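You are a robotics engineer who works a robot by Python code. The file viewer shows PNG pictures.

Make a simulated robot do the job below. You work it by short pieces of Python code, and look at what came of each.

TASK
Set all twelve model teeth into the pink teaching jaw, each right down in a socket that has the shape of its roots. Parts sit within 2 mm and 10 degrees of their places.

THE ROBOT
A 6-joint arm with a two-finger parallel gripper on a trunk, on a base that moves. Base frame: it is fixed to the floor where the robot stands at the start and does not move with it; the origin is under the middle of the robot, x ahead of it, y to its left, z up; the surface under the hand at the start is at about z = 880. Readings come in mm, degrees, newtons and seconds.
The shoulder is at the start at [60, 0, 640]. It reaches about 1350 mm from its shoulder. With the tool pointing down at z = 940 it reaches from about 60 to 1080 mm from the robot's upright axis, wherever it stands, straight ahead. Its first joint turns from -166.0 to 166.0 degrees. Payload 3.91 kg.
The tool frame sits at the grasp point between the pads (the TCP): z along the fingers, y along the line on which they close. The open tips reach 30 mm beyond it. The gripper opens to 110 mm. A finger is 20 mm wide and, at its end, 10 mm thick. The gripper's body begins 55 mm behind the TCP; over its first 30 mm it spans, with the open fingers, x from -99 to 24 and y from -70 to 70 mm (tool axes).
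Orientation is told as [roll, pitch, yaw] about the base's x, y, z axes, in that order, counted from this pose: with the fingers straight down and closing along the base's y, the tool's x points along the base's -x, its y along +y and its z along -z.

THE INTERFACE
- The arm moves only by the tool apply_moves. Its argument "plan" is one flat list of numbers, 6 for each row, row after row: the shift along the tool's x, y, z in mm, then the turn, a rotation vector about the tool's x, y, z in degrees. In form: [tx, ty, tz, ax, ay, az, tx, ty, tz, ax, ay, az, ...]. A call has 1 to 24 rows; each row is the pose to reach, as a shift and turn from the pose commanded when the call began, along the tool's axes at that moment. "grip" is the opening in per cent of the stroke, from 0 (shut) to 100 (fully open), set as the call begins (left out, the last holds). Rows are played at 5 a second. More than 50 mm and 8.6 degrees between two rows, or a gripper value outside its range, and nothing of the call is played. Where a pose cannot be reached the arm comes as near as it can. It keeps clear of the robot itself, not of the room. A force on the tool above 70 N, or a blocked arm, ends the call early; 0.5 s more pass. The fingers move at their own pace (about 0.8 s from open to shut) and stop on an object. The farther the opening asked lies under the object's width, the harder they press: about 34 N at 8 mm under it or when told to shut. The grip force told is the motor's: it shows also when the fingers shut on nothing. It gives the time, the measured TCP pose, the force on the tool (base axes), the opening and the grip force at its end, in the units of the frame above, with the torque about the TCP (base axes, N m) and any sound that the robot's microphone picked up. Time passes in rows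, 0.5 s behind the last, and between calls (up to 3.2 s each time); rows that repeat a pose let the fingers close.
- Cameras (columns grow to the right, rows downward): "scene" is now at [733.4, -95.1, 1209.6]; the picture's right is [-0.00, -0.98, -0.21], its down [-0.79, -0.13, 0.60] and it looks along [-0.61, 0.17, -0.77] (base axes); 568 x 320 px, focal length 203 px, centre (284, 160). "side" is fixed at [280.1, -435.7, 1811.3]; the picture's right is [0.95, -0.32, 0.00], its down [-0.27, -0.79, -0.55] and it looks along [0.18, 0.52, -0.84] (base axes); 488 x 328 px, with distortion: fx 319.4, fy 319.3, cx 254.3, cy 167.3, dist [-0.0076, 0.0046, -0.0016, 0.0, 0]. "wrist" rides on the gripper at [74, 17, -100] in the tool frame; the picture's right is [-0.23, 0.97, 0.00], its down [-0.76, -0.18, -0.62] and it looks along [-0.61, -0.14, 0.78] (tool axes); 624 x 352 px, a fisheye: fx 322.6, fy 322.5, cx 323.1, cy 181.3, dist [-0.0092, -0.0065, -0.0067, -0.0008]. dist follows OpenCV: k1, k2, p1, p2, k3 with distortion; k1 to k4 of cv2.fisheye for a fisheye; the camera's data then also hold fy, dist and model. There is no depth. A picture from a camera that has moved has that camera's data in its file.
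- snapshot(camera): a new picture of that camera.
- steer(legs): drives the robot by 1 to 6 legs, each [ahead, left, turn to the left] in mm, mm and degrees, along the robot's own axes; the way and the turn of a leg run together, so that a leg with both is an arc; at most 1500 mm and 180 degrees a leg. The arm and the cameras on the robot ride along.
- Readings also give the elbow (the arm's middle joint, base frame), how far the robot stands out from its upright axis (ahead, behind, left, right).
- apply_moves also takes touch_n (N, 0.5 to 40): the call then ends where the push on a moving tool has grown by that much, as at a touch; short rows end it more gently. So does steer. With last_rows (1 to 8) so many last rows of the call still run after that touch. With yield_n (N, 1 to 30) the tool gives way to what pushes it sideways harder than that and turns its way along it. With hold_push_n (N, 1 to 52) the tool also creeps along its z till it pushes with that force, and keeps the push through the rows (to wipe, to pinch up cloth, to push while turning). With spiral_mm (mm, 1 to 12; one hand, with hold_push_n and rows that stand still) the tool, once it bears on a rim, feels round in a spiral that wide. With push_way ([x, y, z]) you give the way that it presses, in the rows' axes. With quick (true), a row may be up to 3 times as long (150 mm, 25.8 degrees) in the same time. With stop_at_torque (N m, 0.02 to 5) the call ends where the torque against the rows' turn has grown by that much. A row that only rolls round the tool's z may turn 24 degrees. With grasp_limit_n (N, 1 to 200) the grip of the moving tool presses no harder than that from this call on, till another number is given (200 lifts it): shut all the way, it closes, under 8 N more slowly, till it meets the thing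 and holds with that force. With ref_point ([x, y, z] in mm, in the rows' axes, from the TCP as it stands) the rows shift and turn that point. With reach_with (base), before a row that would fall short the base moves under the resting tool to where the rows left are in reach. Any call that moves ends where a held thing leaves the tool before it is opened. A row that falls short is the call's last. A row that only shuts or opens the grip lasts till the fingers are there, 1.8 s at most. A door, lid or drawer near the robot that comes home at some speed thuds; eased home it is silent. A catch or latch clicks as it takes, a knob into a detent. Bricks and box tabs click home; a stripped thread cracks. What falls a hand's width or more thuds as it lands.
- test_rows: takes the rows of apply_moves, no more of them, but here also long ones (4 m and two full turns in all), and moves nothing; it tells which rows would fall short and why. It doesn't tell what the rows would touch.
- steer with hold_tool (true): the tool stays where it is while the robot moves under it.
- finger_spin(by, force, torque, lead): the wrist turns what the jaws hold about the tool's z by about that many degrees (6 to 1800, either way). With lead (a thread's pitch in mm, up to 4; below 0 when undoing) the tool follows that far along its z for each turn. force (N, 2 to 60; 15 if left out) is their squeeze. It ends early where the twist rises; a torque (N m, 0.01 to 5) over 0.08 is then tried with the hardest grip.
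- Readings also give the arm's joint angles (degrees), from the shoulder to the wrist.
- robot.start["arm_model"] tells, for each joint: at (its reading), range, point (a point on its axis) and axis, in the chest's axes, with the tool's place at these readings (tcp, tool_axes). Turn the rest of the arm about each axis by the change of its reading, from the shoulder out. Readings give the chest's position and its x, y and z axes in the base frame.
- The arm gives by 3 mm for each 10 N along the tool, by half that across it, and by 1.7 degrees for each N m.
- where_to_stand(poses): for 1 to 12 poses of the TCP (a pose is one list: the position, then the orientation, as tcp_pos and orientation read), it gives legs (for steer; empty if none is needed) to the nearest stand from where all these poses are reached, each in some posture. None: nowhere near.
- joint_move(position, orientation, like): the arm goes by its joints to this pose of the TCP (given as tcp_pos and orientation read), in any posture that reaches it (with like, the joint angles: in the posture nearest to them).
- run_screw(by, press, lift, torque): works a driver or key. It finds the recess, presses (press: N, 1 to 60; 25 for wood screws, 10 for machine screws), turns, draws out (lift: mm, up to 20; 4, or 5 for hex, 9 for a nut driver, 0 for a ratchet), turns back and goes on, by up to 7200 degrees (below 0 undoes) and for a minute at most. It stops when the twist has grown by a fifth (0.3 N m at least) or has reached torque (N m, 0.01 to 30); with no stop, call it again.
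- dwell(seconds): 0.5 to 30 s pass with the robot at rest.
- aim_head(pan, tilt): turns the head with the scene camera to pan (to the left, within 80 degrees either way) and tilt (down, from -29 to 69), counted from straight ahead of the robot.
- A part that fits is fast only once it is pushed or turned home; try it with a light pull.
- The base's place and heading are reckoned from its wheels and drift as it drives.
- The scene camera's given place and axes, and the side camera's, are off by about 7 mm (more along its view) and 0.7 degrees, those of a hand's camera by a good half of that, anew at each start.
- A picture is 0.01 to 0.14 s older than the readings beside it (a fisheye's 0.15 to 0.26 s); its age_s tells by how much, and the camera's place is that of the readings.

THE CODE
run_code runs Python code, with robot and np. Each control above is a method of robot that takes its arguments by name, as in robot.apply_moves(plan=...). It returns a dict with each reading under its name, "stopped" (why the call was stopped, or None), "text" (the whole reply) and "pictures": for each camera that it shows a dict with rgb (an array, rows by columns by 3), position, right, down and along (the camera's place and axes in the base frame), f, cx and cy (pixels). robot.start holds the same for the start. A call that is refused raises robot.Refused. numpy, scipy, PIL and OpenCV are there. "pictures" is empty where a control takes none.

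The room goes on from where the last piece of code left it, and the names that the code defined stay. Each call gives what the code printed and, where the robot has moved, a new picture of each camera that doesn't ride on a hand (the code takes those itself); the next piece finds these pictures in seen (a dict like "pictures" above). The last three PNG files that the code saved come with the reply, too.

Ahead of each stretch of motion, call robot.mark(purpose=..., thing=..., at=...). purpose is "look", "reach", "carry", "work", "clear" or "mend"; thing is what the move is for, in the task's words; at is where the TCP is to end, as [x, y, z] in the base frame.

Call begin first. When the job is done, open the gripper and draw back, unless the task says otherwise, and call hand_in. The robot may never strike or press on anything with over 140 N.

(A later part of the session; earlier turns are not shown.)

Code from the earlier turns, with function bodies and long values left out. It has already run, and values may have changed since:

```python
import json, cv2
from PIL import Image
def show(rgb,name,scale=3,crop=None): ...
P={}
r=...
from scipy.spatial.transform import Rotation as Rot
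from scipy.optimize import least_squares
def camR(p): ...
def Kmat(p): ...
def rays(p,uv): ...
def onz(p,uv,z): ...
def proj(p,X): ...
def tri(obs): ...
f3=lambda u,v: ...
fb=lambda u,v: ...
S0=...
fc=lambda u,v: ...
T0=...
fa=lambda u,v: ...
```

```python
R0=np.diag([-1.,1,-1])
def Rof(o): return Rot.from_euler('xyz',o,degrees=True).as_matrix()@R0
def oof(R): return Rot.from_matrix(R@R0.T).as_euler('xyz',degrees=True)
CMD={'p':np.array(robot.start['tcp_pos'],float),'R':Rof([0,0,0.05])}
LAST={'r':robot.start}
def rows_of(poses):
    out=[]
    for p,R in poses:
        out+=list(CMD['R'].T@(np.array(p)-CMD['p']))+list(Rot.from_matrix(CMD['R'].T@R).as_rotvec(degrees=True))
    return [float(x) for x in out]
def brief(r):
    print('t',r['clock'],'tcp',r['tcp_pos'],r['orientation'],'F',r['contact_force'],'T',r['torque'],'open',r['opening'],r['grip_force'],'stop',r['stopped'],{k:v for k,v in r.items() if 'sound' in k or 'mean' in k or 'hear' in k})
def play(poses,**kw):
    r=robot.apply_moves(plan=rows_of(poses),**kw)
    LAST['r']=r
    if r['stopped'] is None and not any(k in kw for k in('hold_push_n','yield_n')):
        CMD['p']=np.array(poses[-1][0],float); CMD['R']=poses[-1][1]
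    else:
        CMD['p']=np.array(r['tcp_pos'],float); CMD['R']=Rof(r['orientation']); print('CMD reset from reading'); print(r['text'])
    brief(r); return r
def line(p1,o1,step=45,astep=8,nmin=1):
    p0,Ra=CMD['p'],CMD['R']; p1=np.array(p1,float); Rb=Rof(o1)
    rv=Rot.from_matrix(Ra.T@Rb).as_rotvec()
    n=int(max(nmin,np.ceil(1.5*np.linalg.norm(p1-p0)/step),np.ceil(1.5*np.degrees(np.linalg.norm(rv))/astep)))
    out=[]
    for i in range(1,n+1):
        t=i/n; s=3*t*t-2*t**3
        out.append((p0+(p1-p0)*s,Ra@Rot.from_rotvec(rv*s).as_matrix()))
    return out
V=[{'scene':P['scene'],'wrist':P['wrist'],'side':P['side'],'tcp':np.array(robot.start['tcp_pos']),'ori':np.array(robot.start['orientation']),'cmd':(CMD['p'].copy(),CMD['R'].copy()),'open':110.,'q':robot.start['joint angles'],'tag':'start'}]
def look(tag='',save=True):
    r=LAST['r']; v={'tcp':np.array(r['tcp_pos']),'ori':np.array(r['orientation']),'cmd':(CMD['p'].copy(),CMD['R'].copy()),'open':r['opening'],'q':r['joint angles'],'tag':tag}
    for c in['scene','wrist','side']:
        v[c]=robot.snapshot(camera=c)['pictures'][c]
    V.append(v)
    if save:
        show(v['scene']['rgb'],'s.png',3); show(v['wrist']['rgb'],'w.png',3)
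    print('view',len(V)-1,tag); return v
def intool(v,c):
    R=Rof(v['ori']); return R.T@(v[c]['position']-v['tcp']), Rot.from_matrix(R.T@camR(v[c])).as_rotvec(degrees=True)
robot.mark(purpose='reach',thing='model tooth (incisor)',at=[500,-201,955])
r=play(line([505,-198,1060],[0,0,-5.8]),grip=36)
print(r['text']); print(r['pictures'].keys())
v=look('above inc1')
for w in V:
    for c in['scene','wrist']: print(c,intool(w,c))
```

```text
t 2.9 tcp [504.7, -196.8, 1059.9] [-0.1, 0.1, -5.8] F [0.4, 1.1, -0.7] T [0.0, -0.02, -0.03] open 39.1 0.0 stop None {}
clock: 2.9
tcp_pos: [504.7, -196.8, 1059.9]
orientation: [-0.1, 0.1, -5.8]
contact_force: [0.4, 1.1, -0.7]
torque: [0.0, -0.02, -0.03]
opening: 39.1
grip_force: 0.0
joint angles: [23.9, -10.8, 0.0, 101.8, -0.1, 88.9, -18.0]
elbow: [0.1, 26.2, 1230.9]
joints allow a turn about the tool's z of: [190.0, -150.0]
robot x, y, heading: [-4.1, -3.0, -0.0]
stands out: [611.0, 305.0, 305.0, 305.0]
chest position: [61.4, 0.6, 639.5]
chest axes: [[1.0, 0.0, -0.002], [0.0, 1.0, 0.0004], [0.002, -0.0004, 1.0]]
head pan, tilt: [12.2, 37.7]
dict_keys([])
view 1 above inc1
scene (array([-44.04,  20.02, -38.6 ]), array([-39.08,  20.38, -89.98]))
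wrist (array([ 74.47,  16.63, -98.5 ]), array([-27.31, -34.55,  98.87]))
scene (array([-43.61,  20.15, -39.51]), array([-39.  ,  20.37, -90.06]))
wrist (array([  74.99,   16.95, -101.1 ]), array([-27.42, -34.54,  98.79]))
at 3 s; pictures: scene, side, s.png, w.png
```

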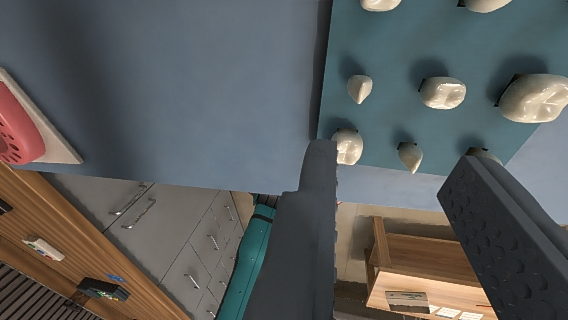

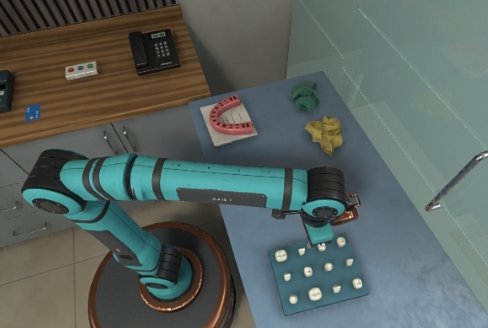

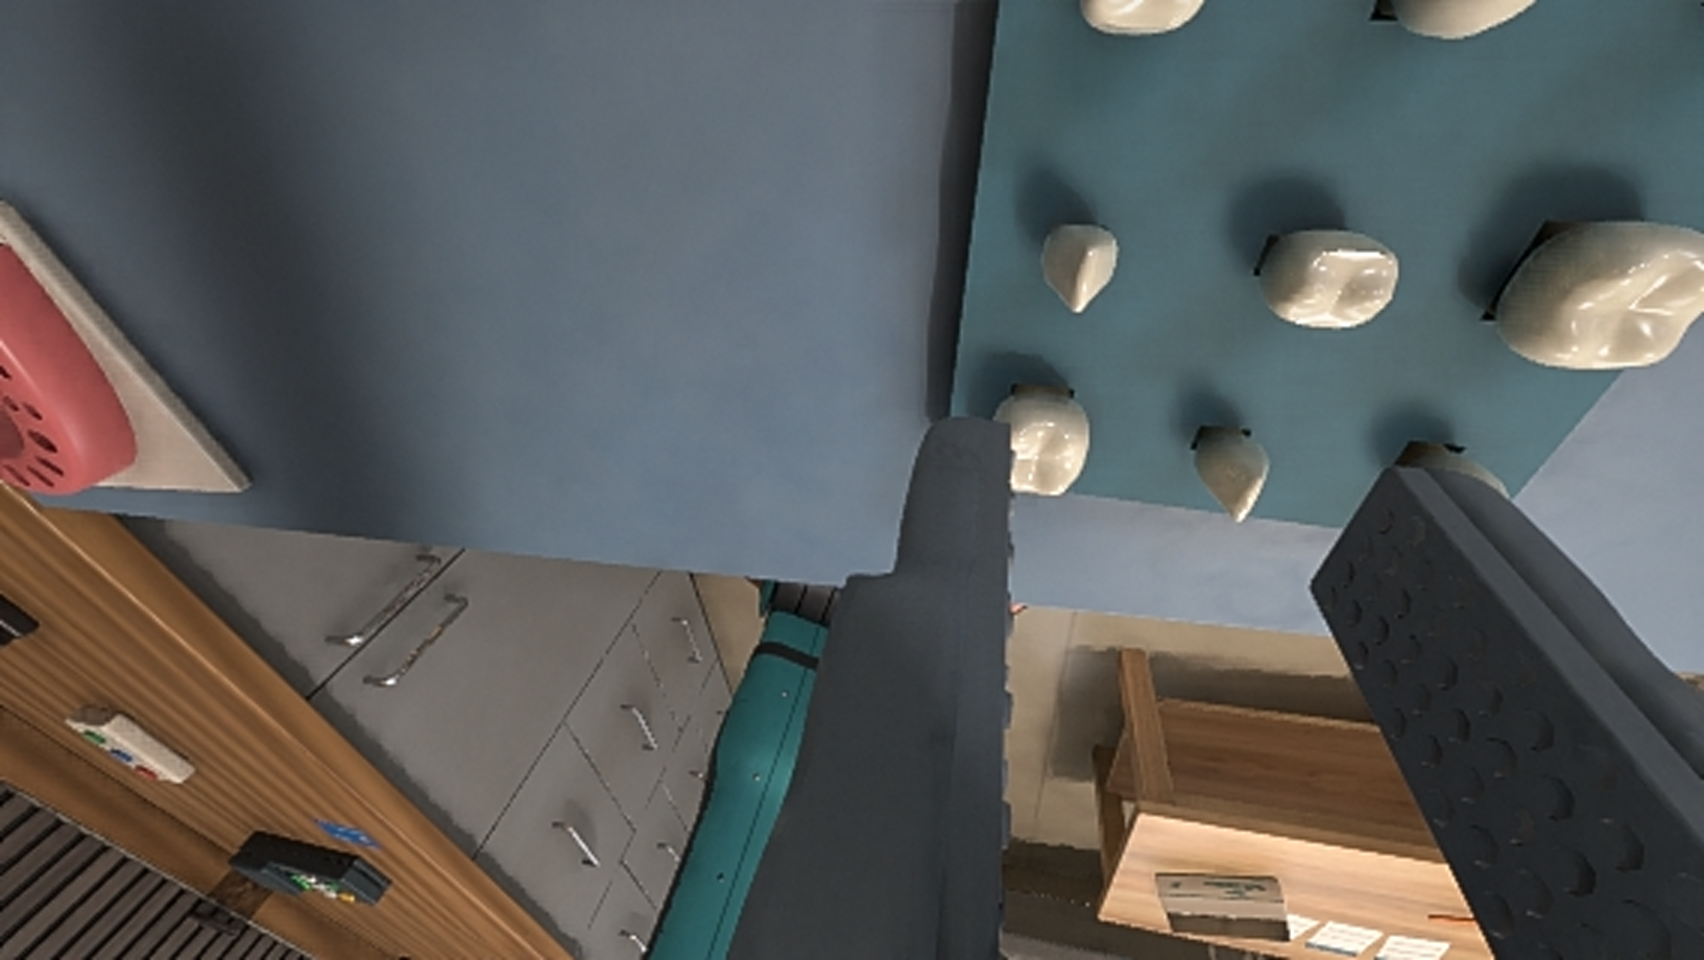

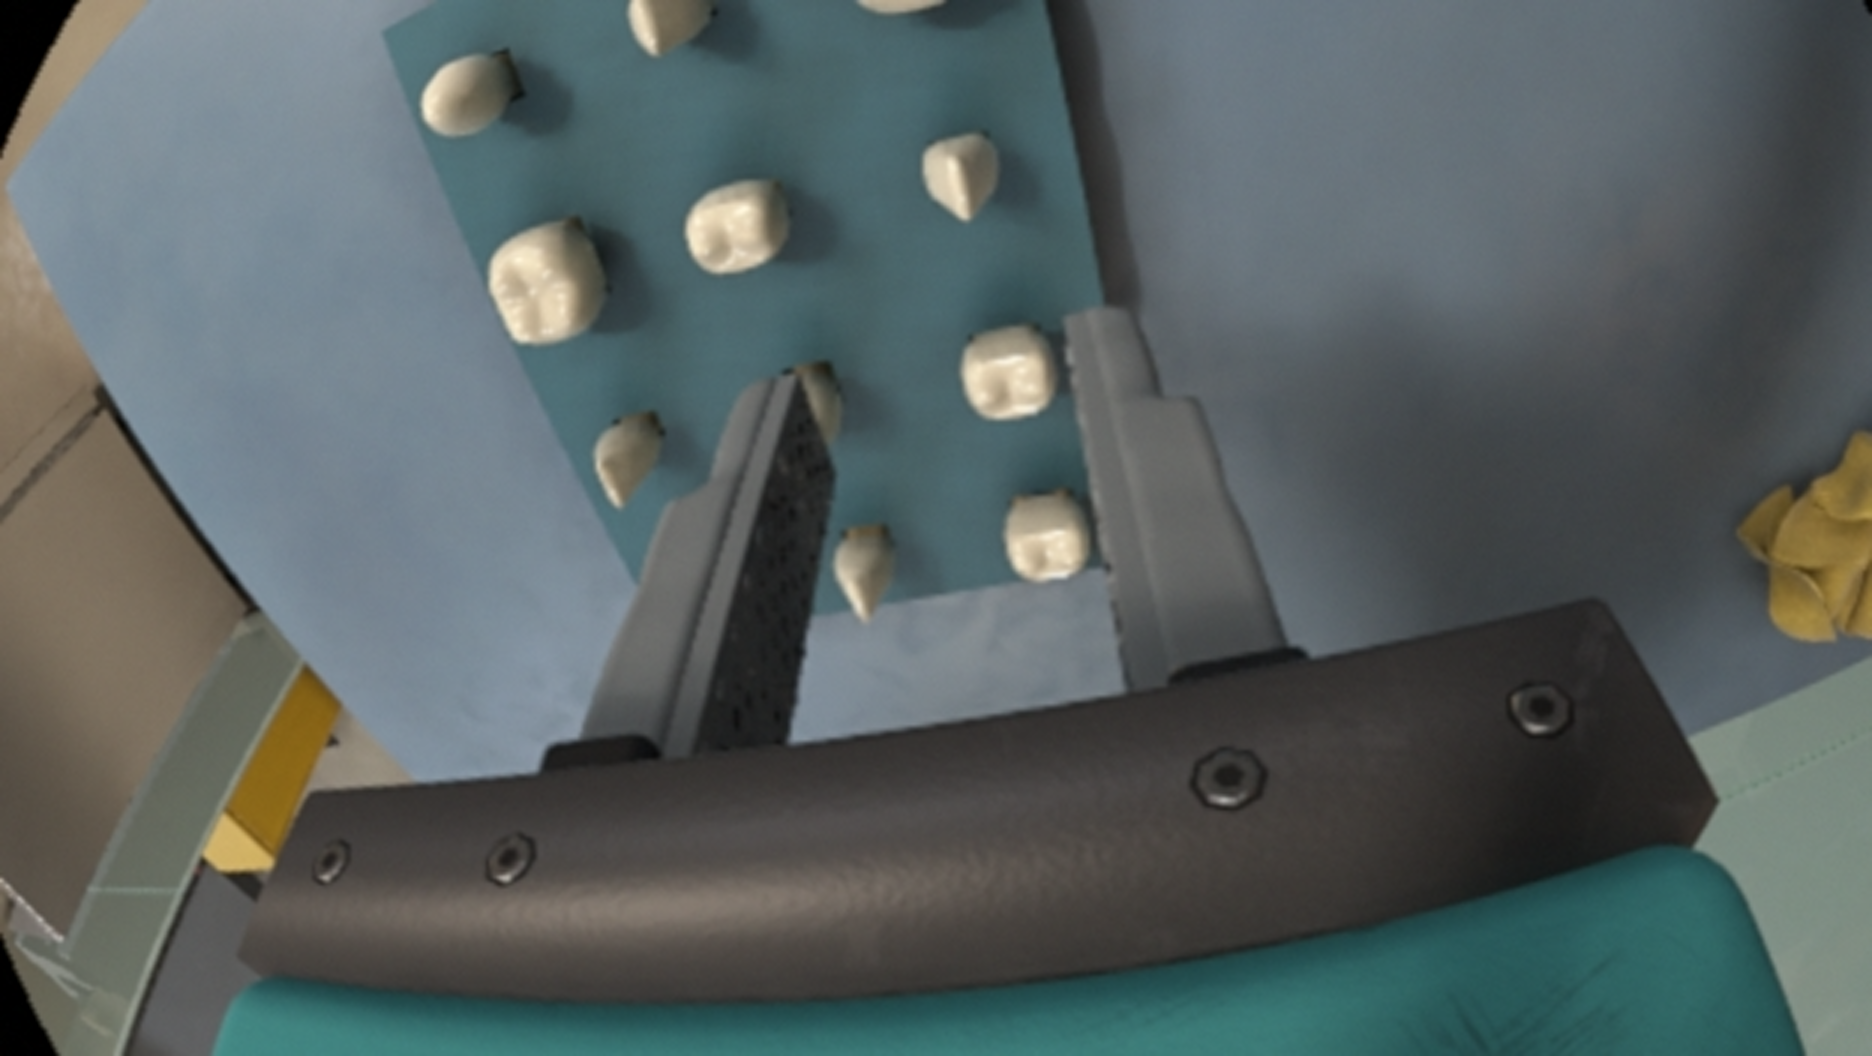

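```python
def crop(rgb,c,half,scale,pts=None,lines=None,gain=1.,label=None,grid=True):
    hx,hy=(half,half) if np.isscalar(half) else half
    x0=int(round(c[0]))-hx; y0=int(round(c[1]))-hy
    pad=400
    im=cv2.copyMakeBorder(rgb,pad,pad,pad,pad,cv2.BORDER_CONSTANT)[y0+pad:y0+pad+2*hy,x0+pad:x0+pad+2*hx]
    if gain!=1: im=(255*(im/255.)**(1/gain)).astype(np.uint8)
    im=cv2.resize(im,None,fx=scale,fy=scale,interpolation=cv2.INTER_CUBIC).copy()
    T=lambda q:((np.array(q,float).reshape(-1,2)-[x0,y0]+.5)*scale-.5)
    if grid:
        for x in range((x0//10+1)*10,x0+2*hx,10):
            u=int(round(T([x,y0])[0,0])); cv2.line(im,(u,0),(u,8),(255,255,0),1); cv2.putText(im,str(x),(u-14,22),0,.4,(255,255,0),1)
        for y in range((y0//10+1)*10,y0+2*hy,10):
            u=int(round(T([x0,y])[0,1])); cv2.line(im,(0,u),(8,u),(255,255,0),1); cv2.putText(im,str(y),(10,u+4),0,.4,(255,255,0),1)
    if pts is not None:
        for q in T(pts): cv2.drawMarker(im,(int(round(q[0])),int(round(q[1]))),(255,0,0),cv2.MARKER_CROSS,9,1)
    if lines is not None:
        for L in lines:
            col=(0,255,0)
            if isinstance(L,tuple): L,col=L
            cv2.polylines(im,[np.round(T(L)*16).astype(np.int32)],False,col,1,cv2.LINE_AA,4)
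    if label: cv2.putText(im,label,(40,im.shape[0]-8),0,.55,(255,255,255),1)
    return im
def sheet(ims,name,cols=3):
    h=max(i.shape[0] for i in ims); w=max(i.shape[1] for i in ims)
    rws=(len(ims)+cols-1)//cols; S=np.zeros((rws*h,cols*w,3),np.uint8)
    for k,i in enumerate(ims): S[(k//cols)*h:(k//cols)*h+i.shape[0],(k%cols)*w:(k%cols)*w+i.shape[1]]=i
    Image.fromarray(S).save(name)
NOM={'scene':(np.array([-43.8,20.1,-39.]),Rot.from_rotvec([-39.04,20.375,-90.02],degrees=True).as_matrix()),
     'wrist':(np.array([74.5,16.8,-100.]),Rot.from_rotvec([-27.36,-34.545,98.83],degrees=True).as_matrix())}
def mk(c,t,R):
    p={k:v for k,v in P[c].items() if k!='rgb'}; p['position']=np.array(t); p['right'],p['down'],p['along']=R.T; return p
def tips(o): return np.array([[sx*10,sy*o/2,30] for sy in(1,-1) for sx in(1,-1)])
ims=[]
for vi,c,cen in [(0,'scene',(240,145)),(0,'scene',(550,210)),(1,'scene',(325,155)),(1,'scene',(458,175)),(0,'wrist',(200,160)),(0,'wrist',(440,108)),(1,'wrist',(262,142)),(1,'wrist',(365,120))]:
    q=proj(mk(c,*NOM[c]),tips(V[vi]['open'])); print(vi,c,q.ravel())
    ims.append(crop(V[vi][c]['rgb'],cen,30,8,pts=q,gain=1.5))
sheet(ims,'a.png',4)
a=robot.snapshot(camera='wrist')['pictures']['wrist']; print(a['position'],V[1]['wrist']['position'],np.std(a['rgb'].astype(float)-V[1]['wrist']['rgb']))
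a=robot.snapshot(camera='scene')['pictures']['scene']; print(a['position'],V[1]['scene']['position'],np.std(a['rgb'].astype(float)-V[1]['scene']['rgb']))
show(V[1]['side']['rgb'],'c.png',16,(190,85,270,155))
```

```text
0 scene [241.26 152.88 234.64 111.63 526.72 190.08 575.06 143.81]
0 scene [241.26 152.88 234.64 111.63 526.72 190.08 575.06 143.81]
1 scene [319.85 163.12 325.72 120.24 420.21 176.2  444.9  131.5 ]
1 scene [319.85 163.12 325.72 120.24 420.21 176.2  444.9  131.5 ]
0 wrist [438.33  95.55 440.1  132.79 210.88 142.61 226.26 174.06]
0 wrist [438.33  95.55 440.1  132.79 210.88 142.61 226.26 174.06]
1 wrist [362.27 108.7  369.13 145.54 278.29 126.24 290.51 160.77]
1 wrist [362.27 108.7  369.13 145.54 278.29 126.24 290.51 160.77]
[ 432.  -172.2 1161.1] [ 432.  -172.2 1161.1] 1.2069455349392377
[ 550.2 -181.1 1099.3] [ 550.2 -181.1 1099.3] 1.0920599167899083
at 3 s; pictures: a.png, c.png
```

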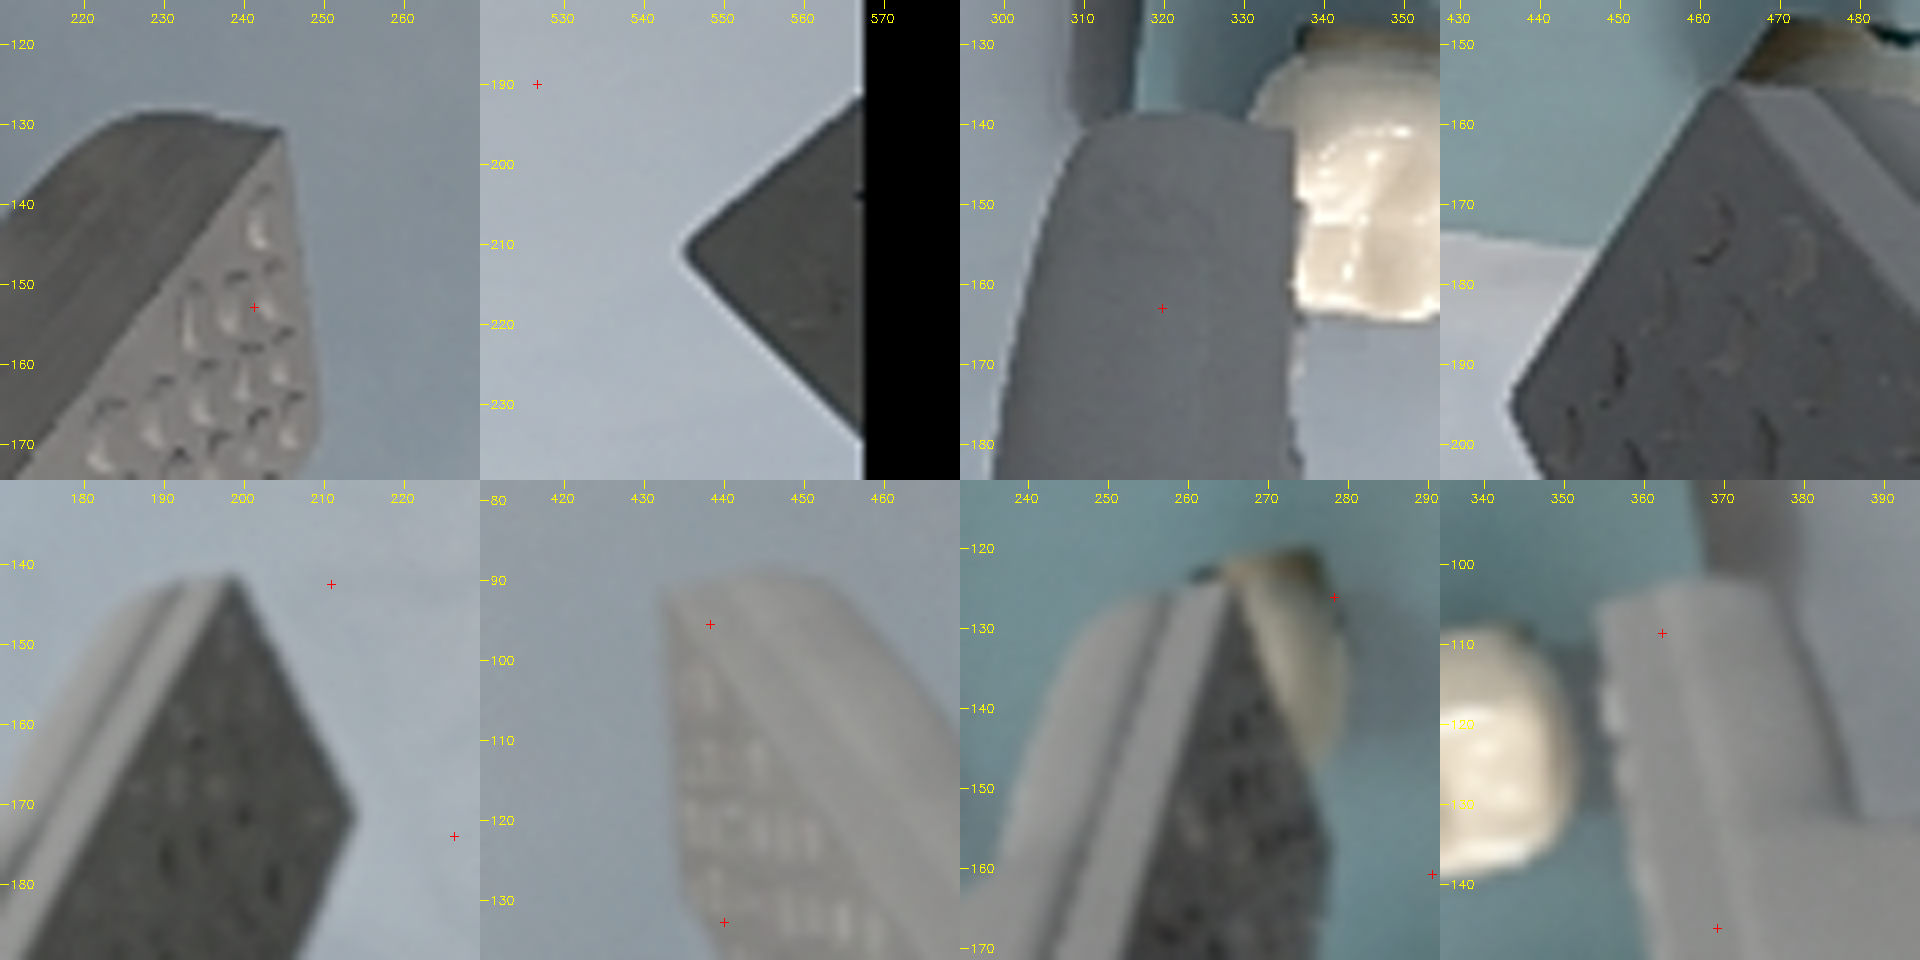

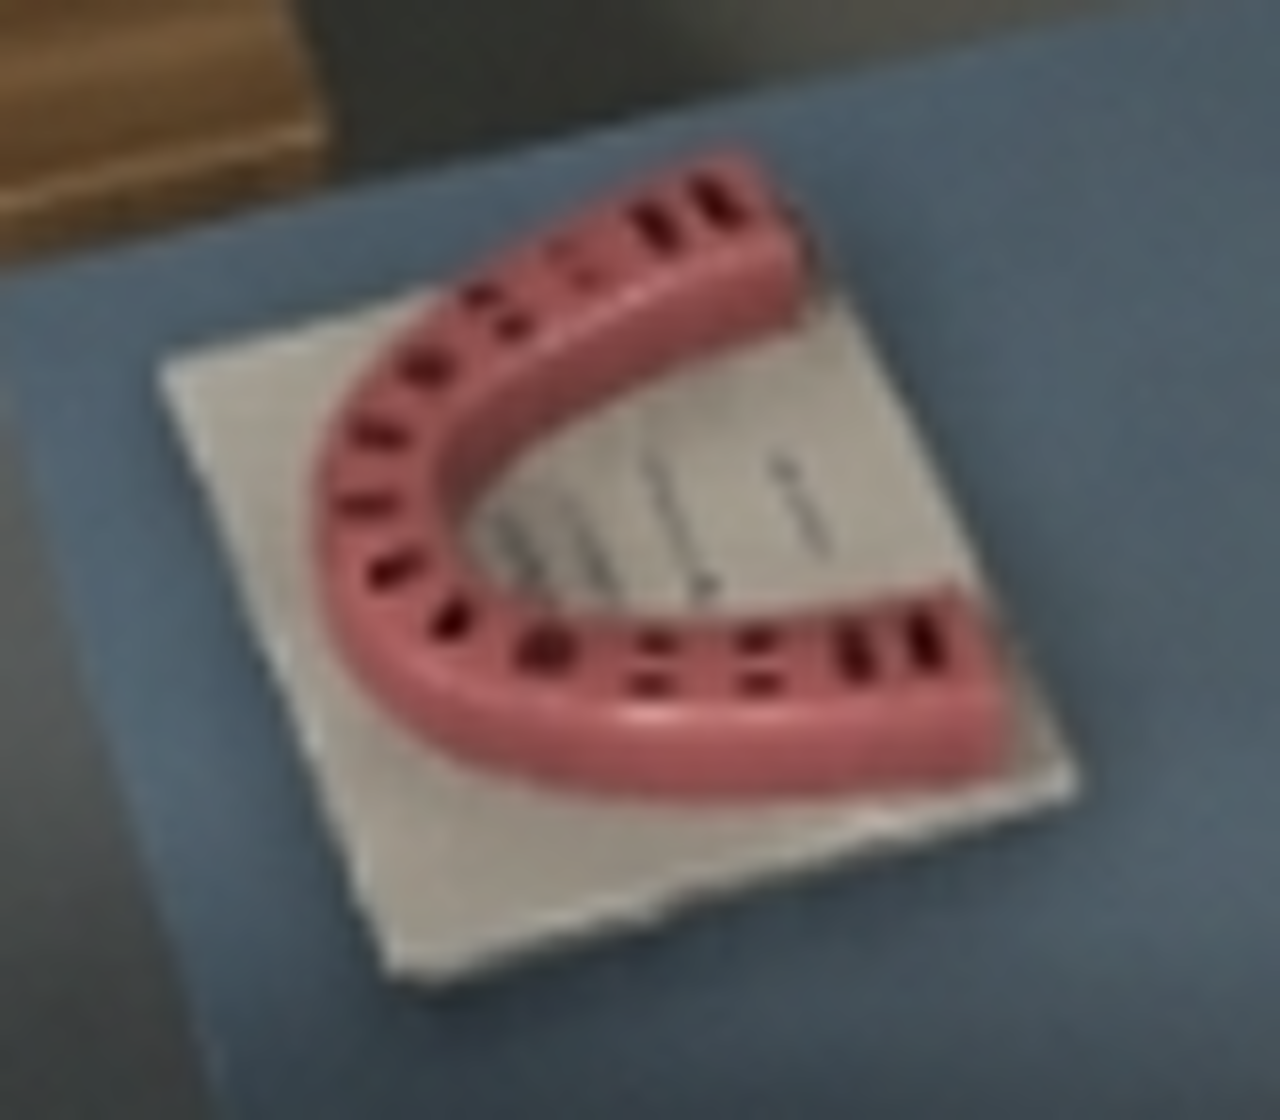

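```python
from scipy.ndimage import map_coordinates
def avg(c,n=4):
    ps=[robot.snapshot(camera=c)['pictures'][c] for _ in range(n)]
    p=dict(ps[-1]); p['rgb']=np.round(np.mean([q['rgb'] for q in ps],0)).astype(np.uint8); return p
V[1]['open']=39.6
FO=[(110,'scene',1,-1,(244.8,130.6)),(110,'scene',1,1,(249.8,168.5)),(110,'scene',-1,1,(544.4,210.9)),
(39.6,'scene',1,-1,(336.3,140.7)),(39.6,'scene',-1,-1,(461.8,154.9)),(39.6,'scene',-1,1,(435.7,195.2)),
(110,'wrist',-1,1,(198.7,141.0)),(110,'wrist',-1,-1,(214.3,171.6)),(110,'wrist',1,1,(432,91.)),(110,'wrist',1,-1,(434.7,129.5)),
(39.6,'wrist',-1,1,(265,124.2)),(39.6,'wrist',-1,-1,(278.2,157.5)),(39.6,'wrist',1,1,(353.8,104.8))]
def rv(x): return Rot.from_rotvec(np.array(x,float),degrees=True).as_matrix()
M={'scene':np.zeros(6),'wrist':np.zeros(6),'fin':np.array([10.,30,0])}
def he(M,c): return NOM[c][0]+M[c][:3], rv(M[c][3:])@NOM[c][1]
def solve(M,keys,fun,**kw):
    sz=[len(M[k]) for k in keys]; ix=np.cumsum([0]+sz)
    def un(x):
        N=dict(M)
        for i,k in enumerate(keys): N[k]=x[ix[i]:ix[i+1]]
        return N
    s=least_squares(lambda x:fun(un(x)),np.concatenate([M[k] for k in keys]).astype(float),**kw)
    sd=np.sqrt(np.abs(np.diag(np.linalg.pinv(s.jac.T@s.jac))))
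    return un(s.x),{k:sd[ix[i]:ix[i+1]] for i,k in enumerate(keys)},s
def rfin(M):
    C={c:mk(c,*he(M,c)) for c in NOM}
    return np.concatenate([(proj(C[c],[sx*M['fin'][0],sy*(o/2+M['fin'][2]),M['fin'][1]])[0]-uv)/.5 for o,c,sy,sx,uv in FO])
def rprior(M): return np.r_[M['scene']/[7,7,7,.6,.6,.6],M['wrist']/[4,4,4,.4,.4,.4],(M['fin']-[10,30,0])/[1,.3,1]]
M,sd,s=solve(M,['scene','wrist','fin'],lambda M:np.r_[rfin(M),rprior(M)])
print(M,sd); print(rfin(M).reshape(-1,2).T*.5)
def pose(M,i):
    v=V[i]; d=M.get('v%d'%i,np.zeros(6)); return v['tcp']+d[:3], rv(d[3:])@Rof(v['ori'])
def cam(M,i,c):
    if i is None: return mk(c,*he(M,c))
    p,R=pose(M,i); t,Q=he(M,c); return mk(c,p+R@t,R@Q)
print('c1',tri([(cam(M,0,'scene'),f3(1198,257)),(cam(M,0,'wrist'),f3(764,42))]))
print('c2',tri([(cam(M,0,'scene'),f3(1645,334)),(cam(M,0,'wrist'),f3(376,151))]))
print('inc a',tri([(cam(M,1,'scene'),f3(1088,252)),(cam(M,1,'wrist'),f3(968,216)),(cam(M,0,'scene'),fa(393,897))]))
print('inc b',tri([(cam(M,1,'scene'),f3(1077,310)),(cam(M,1,'wrist'),f3(956,164)),(cam(M,0,'scene'),fa(360,953))]))
```

```text
{'scene': array([-5.17,  5.15,  3.73, -0.18, -0.24,  0.07]), 'wrist': array([-4.09,  4.43,  2.66,  0.18, -0.05, -0.  ]), 'fin': array([ 9.67, 29.98,  0.45])} {'scene': array([0.58, 0.37, 0.59, 0.19, 0.48, 0.15]), 'wrist': array([0.86, 0.82, 0.74, 0.27, 0.37, 0.17]), 'fin': array([0.08, 0.3 , 0.14])}
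[[-0.04  0.09 -0.03 -0.04  0.26 -0.27 -0.08 -0.06  0.14 -0.28  0.26 -0.1   0.1 ]
 [ 0.05 -0.04  0.02  0.1  -0.14  0.01 -0.25  0.07  0.38 -0.72 -0.26  0.61  0.17]]
c1 (array([ 652.85, -180.79,  905.19]), [array([ 0.4, -0. ]), array([ 0.4, -0.2])])
c2 (array([ 634.31, -357.21,  907.39]), [array([0.6, 0. ]), array([ 0.3, -0.3])])
inc a (array([ 508.58, -195.59,  936.42]), [array([ 0.8, -0.8]), array([-0.9,  0.4]), array([-0.9,  0.1])])
inc b (array([ 494.64, -193.62,  938.79]), [array([-0.4, -0.1]), array([-0.9,  0.4]), array([-0.2,  0. ])])
at 3 s; pictures: none, as the robot has not moved
```

```python
def Rz(a): return rv([0,0,a])
M['tray']=np.array([525,-257,906,-5.8,236,176.])
def tray2w(M,q):
    t=M['tray']; return np.array(q,float).reshape(-1,3)@Rz(t[3]).T+t[:3]
def trayedge(M,s):
    s=np.asarray(s); L,W=M['tray'][4:6]/2
    C=np.array([[L,W,0],[L,-W,0],[-L,-W,0],[-L,W,0],[L,W,0]]); k=np.floor(s).astype(int); f=(s-k)[:,None]
    return tray2w(M,C[k]*(1-f)+C[k+1]*f)
def samp(img,xy):
    xy=np.asarray(xy); return np.stack([map_coordinates(img[...,k].astype(float),[xy[...,1],xy[...,0]],order=1,mode='nearest') for k in range(3)],-1)
def findedges(img,uv,n,rng=4,thr=6,ok=None):
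    ts=np.arange(-rng-1,rng+1.01,.25); pr=samp(img,uv[:,None]+ts[None,:,None]*n[:,None])
    g=np.linalg.norm(pr[:,6:]-pr[:,:-6],axis=2); tg=ts[3:-3]
    out=[];H,W=img.shape[:2]
    for i in range(len(uv)):
        if not(4<uv[i,0]<W-5 and 4<uv[i,1]<H-5): continue
        k=g[i].argmax()
        if g[i,k]<thr or k<2 or k>len(tg)-3: continue
        a,b=max(0,k-5),k+6; w=np.clip(g[i,a:b]-.5*g[i,k],0,None); t=(w*tg[a:b]).sum()/w.sum()
        q=uv[i]+t*n[i]
        if ok is not None and not ok(samp(img,[q-2.5*n[i]])[0],samp(img,[q+2.5*n[i]])[0]): continue
        out.append((i,q))
    return np.array([o[0] for o in out],int),np.array([o[1] for o in out]).reshape(-1,2)
def curve_obs(M,i,c,fn,s,rng=4,thr=6,ok=None,img=None):
    p=cam(M,i,c); X=fn(M,s); vis=(X-p['position'])@p['along']>20; s=s[vis]; X=X[vis]
    uv=proj(p,X); d=proj(p,fn(M,s+1e-4))-uv; d/=np.linalg.norm(d,axis=1,keepdims=True); n=np.c_[d[:,1],-d[:,0]]
    k,q=findedges(V[i][c]['rgb'] if img is None else img,uv,n,rng,thr,ok)
    return dict(i=i,c=c,fn=fn,s=s[k],uv=q,n=n[k])
def redge(M,E,sig=.5):
    return np.concatenate([((proj(cam(M,e['i'],e['c']),e['fn'](M,e['s']))-e['uv'])*e['n']).sum(1)/e.get('sig',sig) for e in E if len(e['s'])])
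teal=lambda a:(a[1]-a[0]>14 and abs(a[2]-a[1])<.14*a[1]+2 and a[1]>60 and a[0]<.8*a[1])
oktray=lambda a,b: teal(a) and not teal(b)
def rview(M): return np.concatenate([M[k]/[.5,.5,.5,.08,.08,.08] for k in M if k[0]=='v' and k[1:].isdigit()])
M['v0']=np.zeros(6);M['v1']=np.zeros(6)
ss=np.concatenate([k+np.linspace(.03,.97,24) for k in range(4)])
for it in range(3):
    ET=[curve_obs(M,i,c,trayedge,ss,[4,2,1.5][it],8,oktray) for i in(0,1) for c in NOM]
    M,sd,s=solve(M,['scene','wrist','fin','tray','v0','v1'],lambda M:np.r_[rfin(M),rprior(M),rview(M),redge(M,ET)],loss='soft_l1')
    print([len(e['s']) for e in ET],np.std(redge(M,ET))*.5)
for k in sd: print(k,M[k],sd[k])
G=np.array([[x,y,0] for y in(60,0,-60) for x in(-90,-30,30,90)],float)
def full(i,c,pts=None,lines=None,sc=3):
    im=V[i][c]['rgb']; H,W=im.shape[:2]; return crop(im,(W//2,H//2),(W//2,H//2),sc,pts=pts,lines=lines,grid=False)
for c in NOM:
    p=cam(M,1,c); e=[e for e in ET if e['i']==1 and e['c']==c][0]
    sheet([full(1,c,pts=e['uv'],lines=[proj(p,tray2w(M,[g,g+[0,0,32]])) for g in G])],c+'.png',1)
```

```text
[60, 28, 26, 34] 0.25420997716423516
[59, 30, 25, 36] 0.23345121707634203
[58, 30, 25, 36] 0.19625797030935793
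scene [-4.94  5.27  3.32 -0.21 -0.52 -0.02] [0.28 0.23 0.43 0.13 0.16 0.1 ]
wrist [-4.23  4.55  2.21  0.17  0.05  0.13] [0.44 0.48 0.56 0.16 0.15 0.12]
fin [ 9.63 29.98  0.55] [0.09 0.3  0.14]
tray [ 524.87 -257.99  902.66   -6.21  240.19  180.55] [0.71 0.78 1.15 0.13 0.83 0.68]
v0 [-0.04 -0.06 -0.36  0.04  0.   -0.01] [0.47 0.45 0.61 0.08 0.07 0.07]
v1 [ 0.04  0.06  0.36 -0.01 -0.    0.01] [0.47 0.45 0.61 0.08 0.07 0.08]
at 3 s; pictures: scene.png, wrist.png
```

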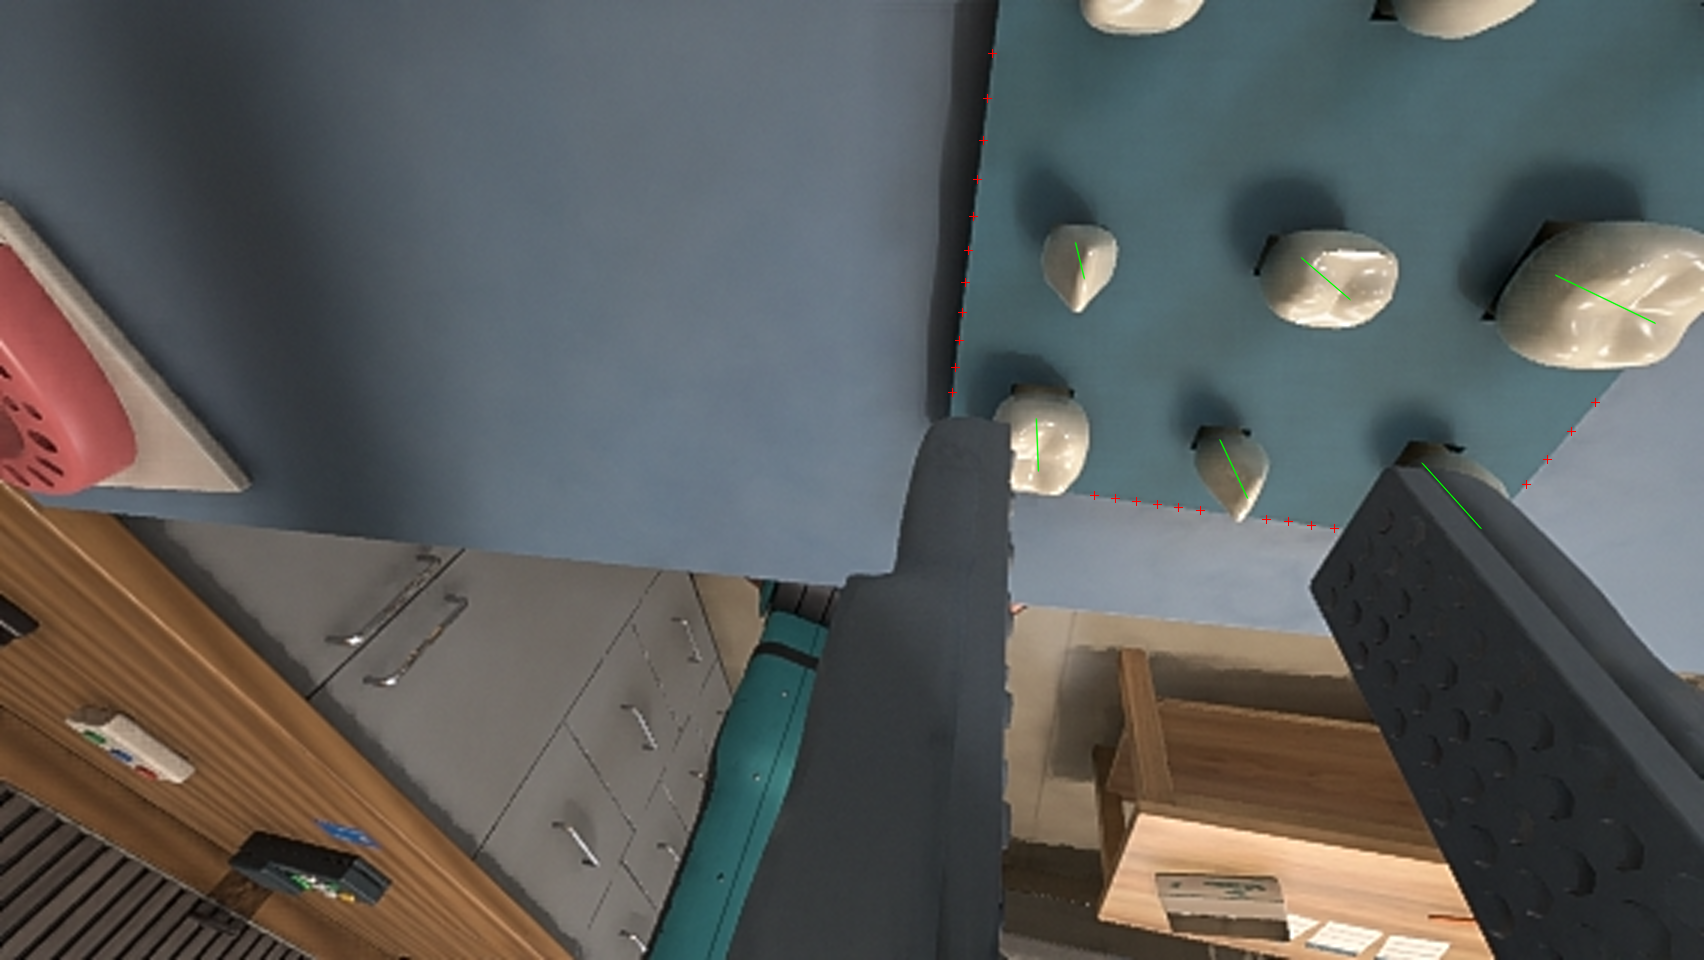

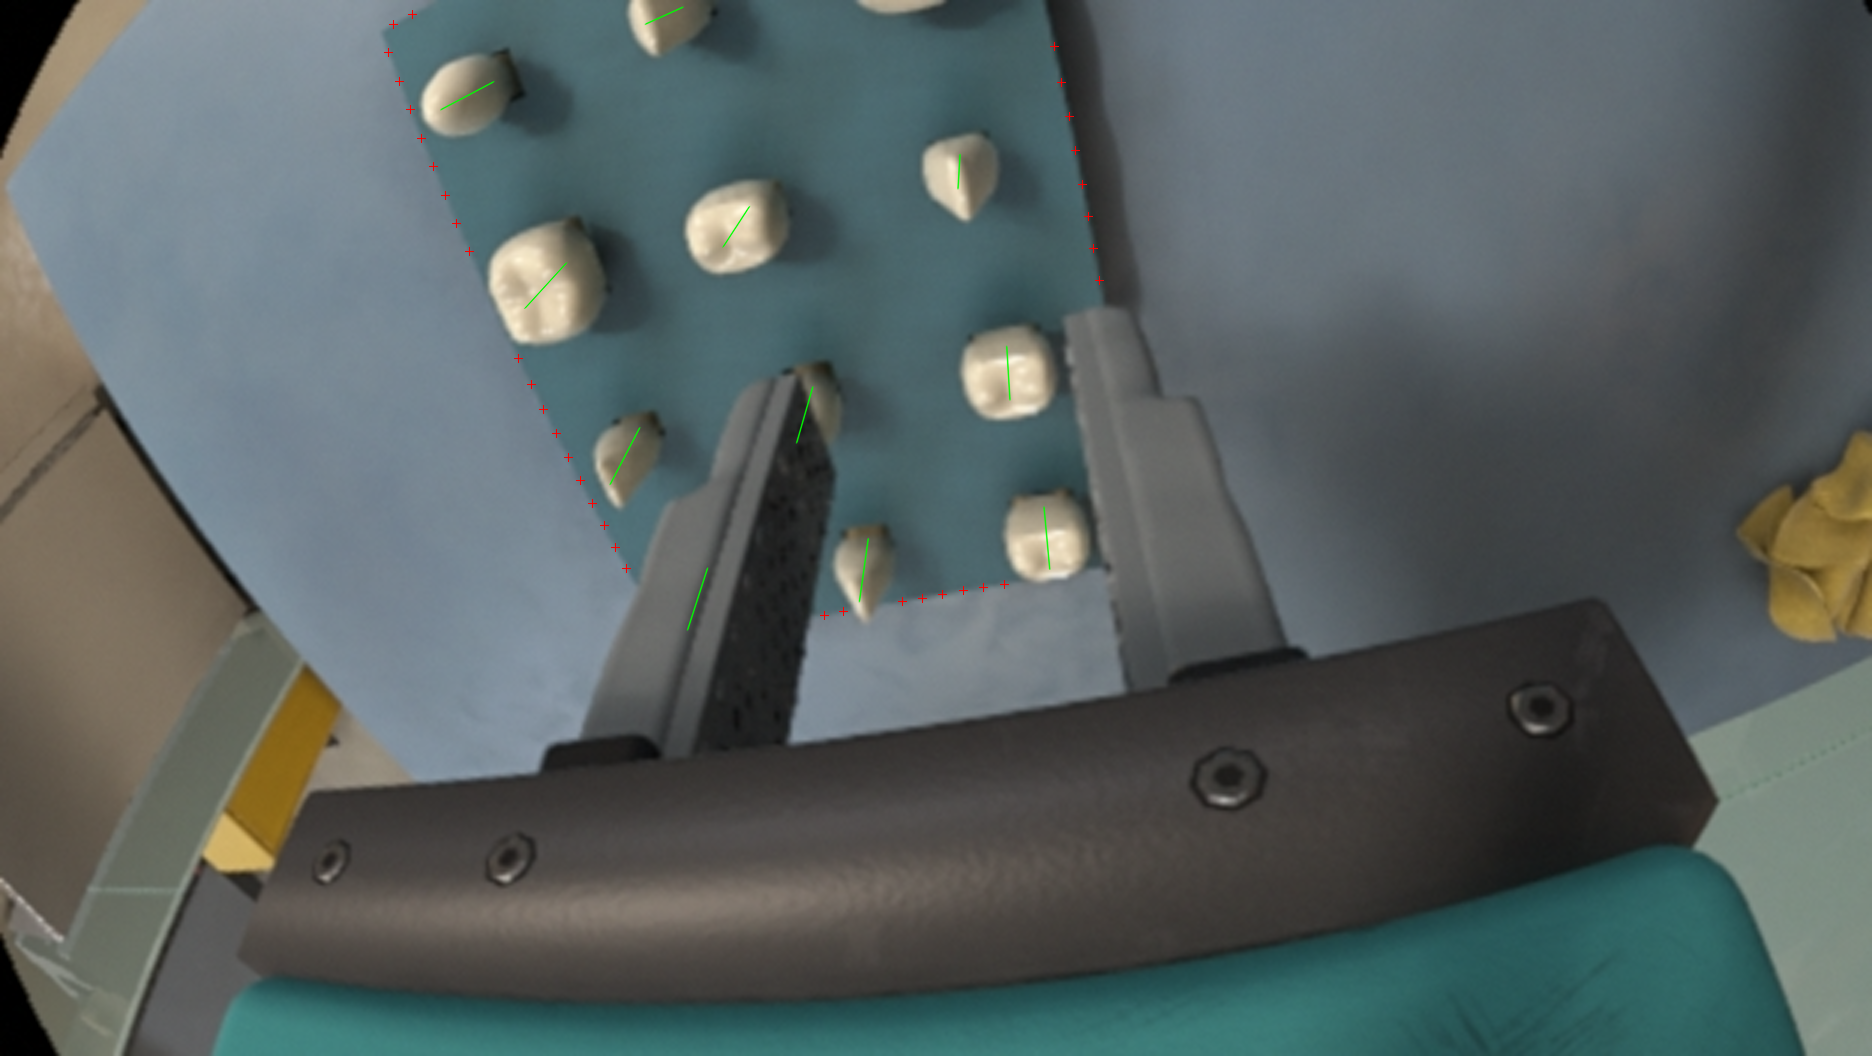

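```python
def look(tag='',save=True):
    r=LAST['r']; v={'tcp':np.array(r['tcp_pos']),'ori':np.array(r['orientation']),'cmd':(CMD['p'].copy(),CMD['R'].copy()),'open':r['opening'],'q':r['joint angles'],'tag':tag,'F':r['contact_force']}
    for c in['scene','wrist','side']: v[c]=avg(c,2 if c!='side' else 1)
    V.append(v)
    if save:
        show(v['scene']['rgb'],'s.png',3); show(v['wrist']['rgb'],'w.png',3)
    print('view',len(V)-1,tag); return v
g=tray2w(M,G[1])[0]; print(g)
robot.mark(purpose='reach',thing='model tooth (incisor)',at=[g[0],g[1],943])
r=play(line([g[0],g[1]-.5,982],[0,0,-6.2],nmin=4))
v=look('pre inc1')
print(v['cmd'][0])
for c in['scene','wrist']: print(c,intool(v,c))
```

```text
[ 501.54 -195.09  902.66]
t 4.1 tcp [500.0, -195.4, 983.0] [-0.1, 0.3, -6.3] F [-0.8, 0.2, -0.5] T [0.01, 0.0, 0.0] open 39.1 0.0 stop None {}
view 2 pre inc1
[ 501.54 -195.59  982.  ]
scene (array([-44.63,  20.27, -39.17]), array([-38.91,  20.25, -90.1 ]))
wrist (array([ 72.8 ,  18.41, -99.85]), array([-27.65, -34.55,  98.83]))
at 4 s; pictures: scene, side, s.png, w.png
```

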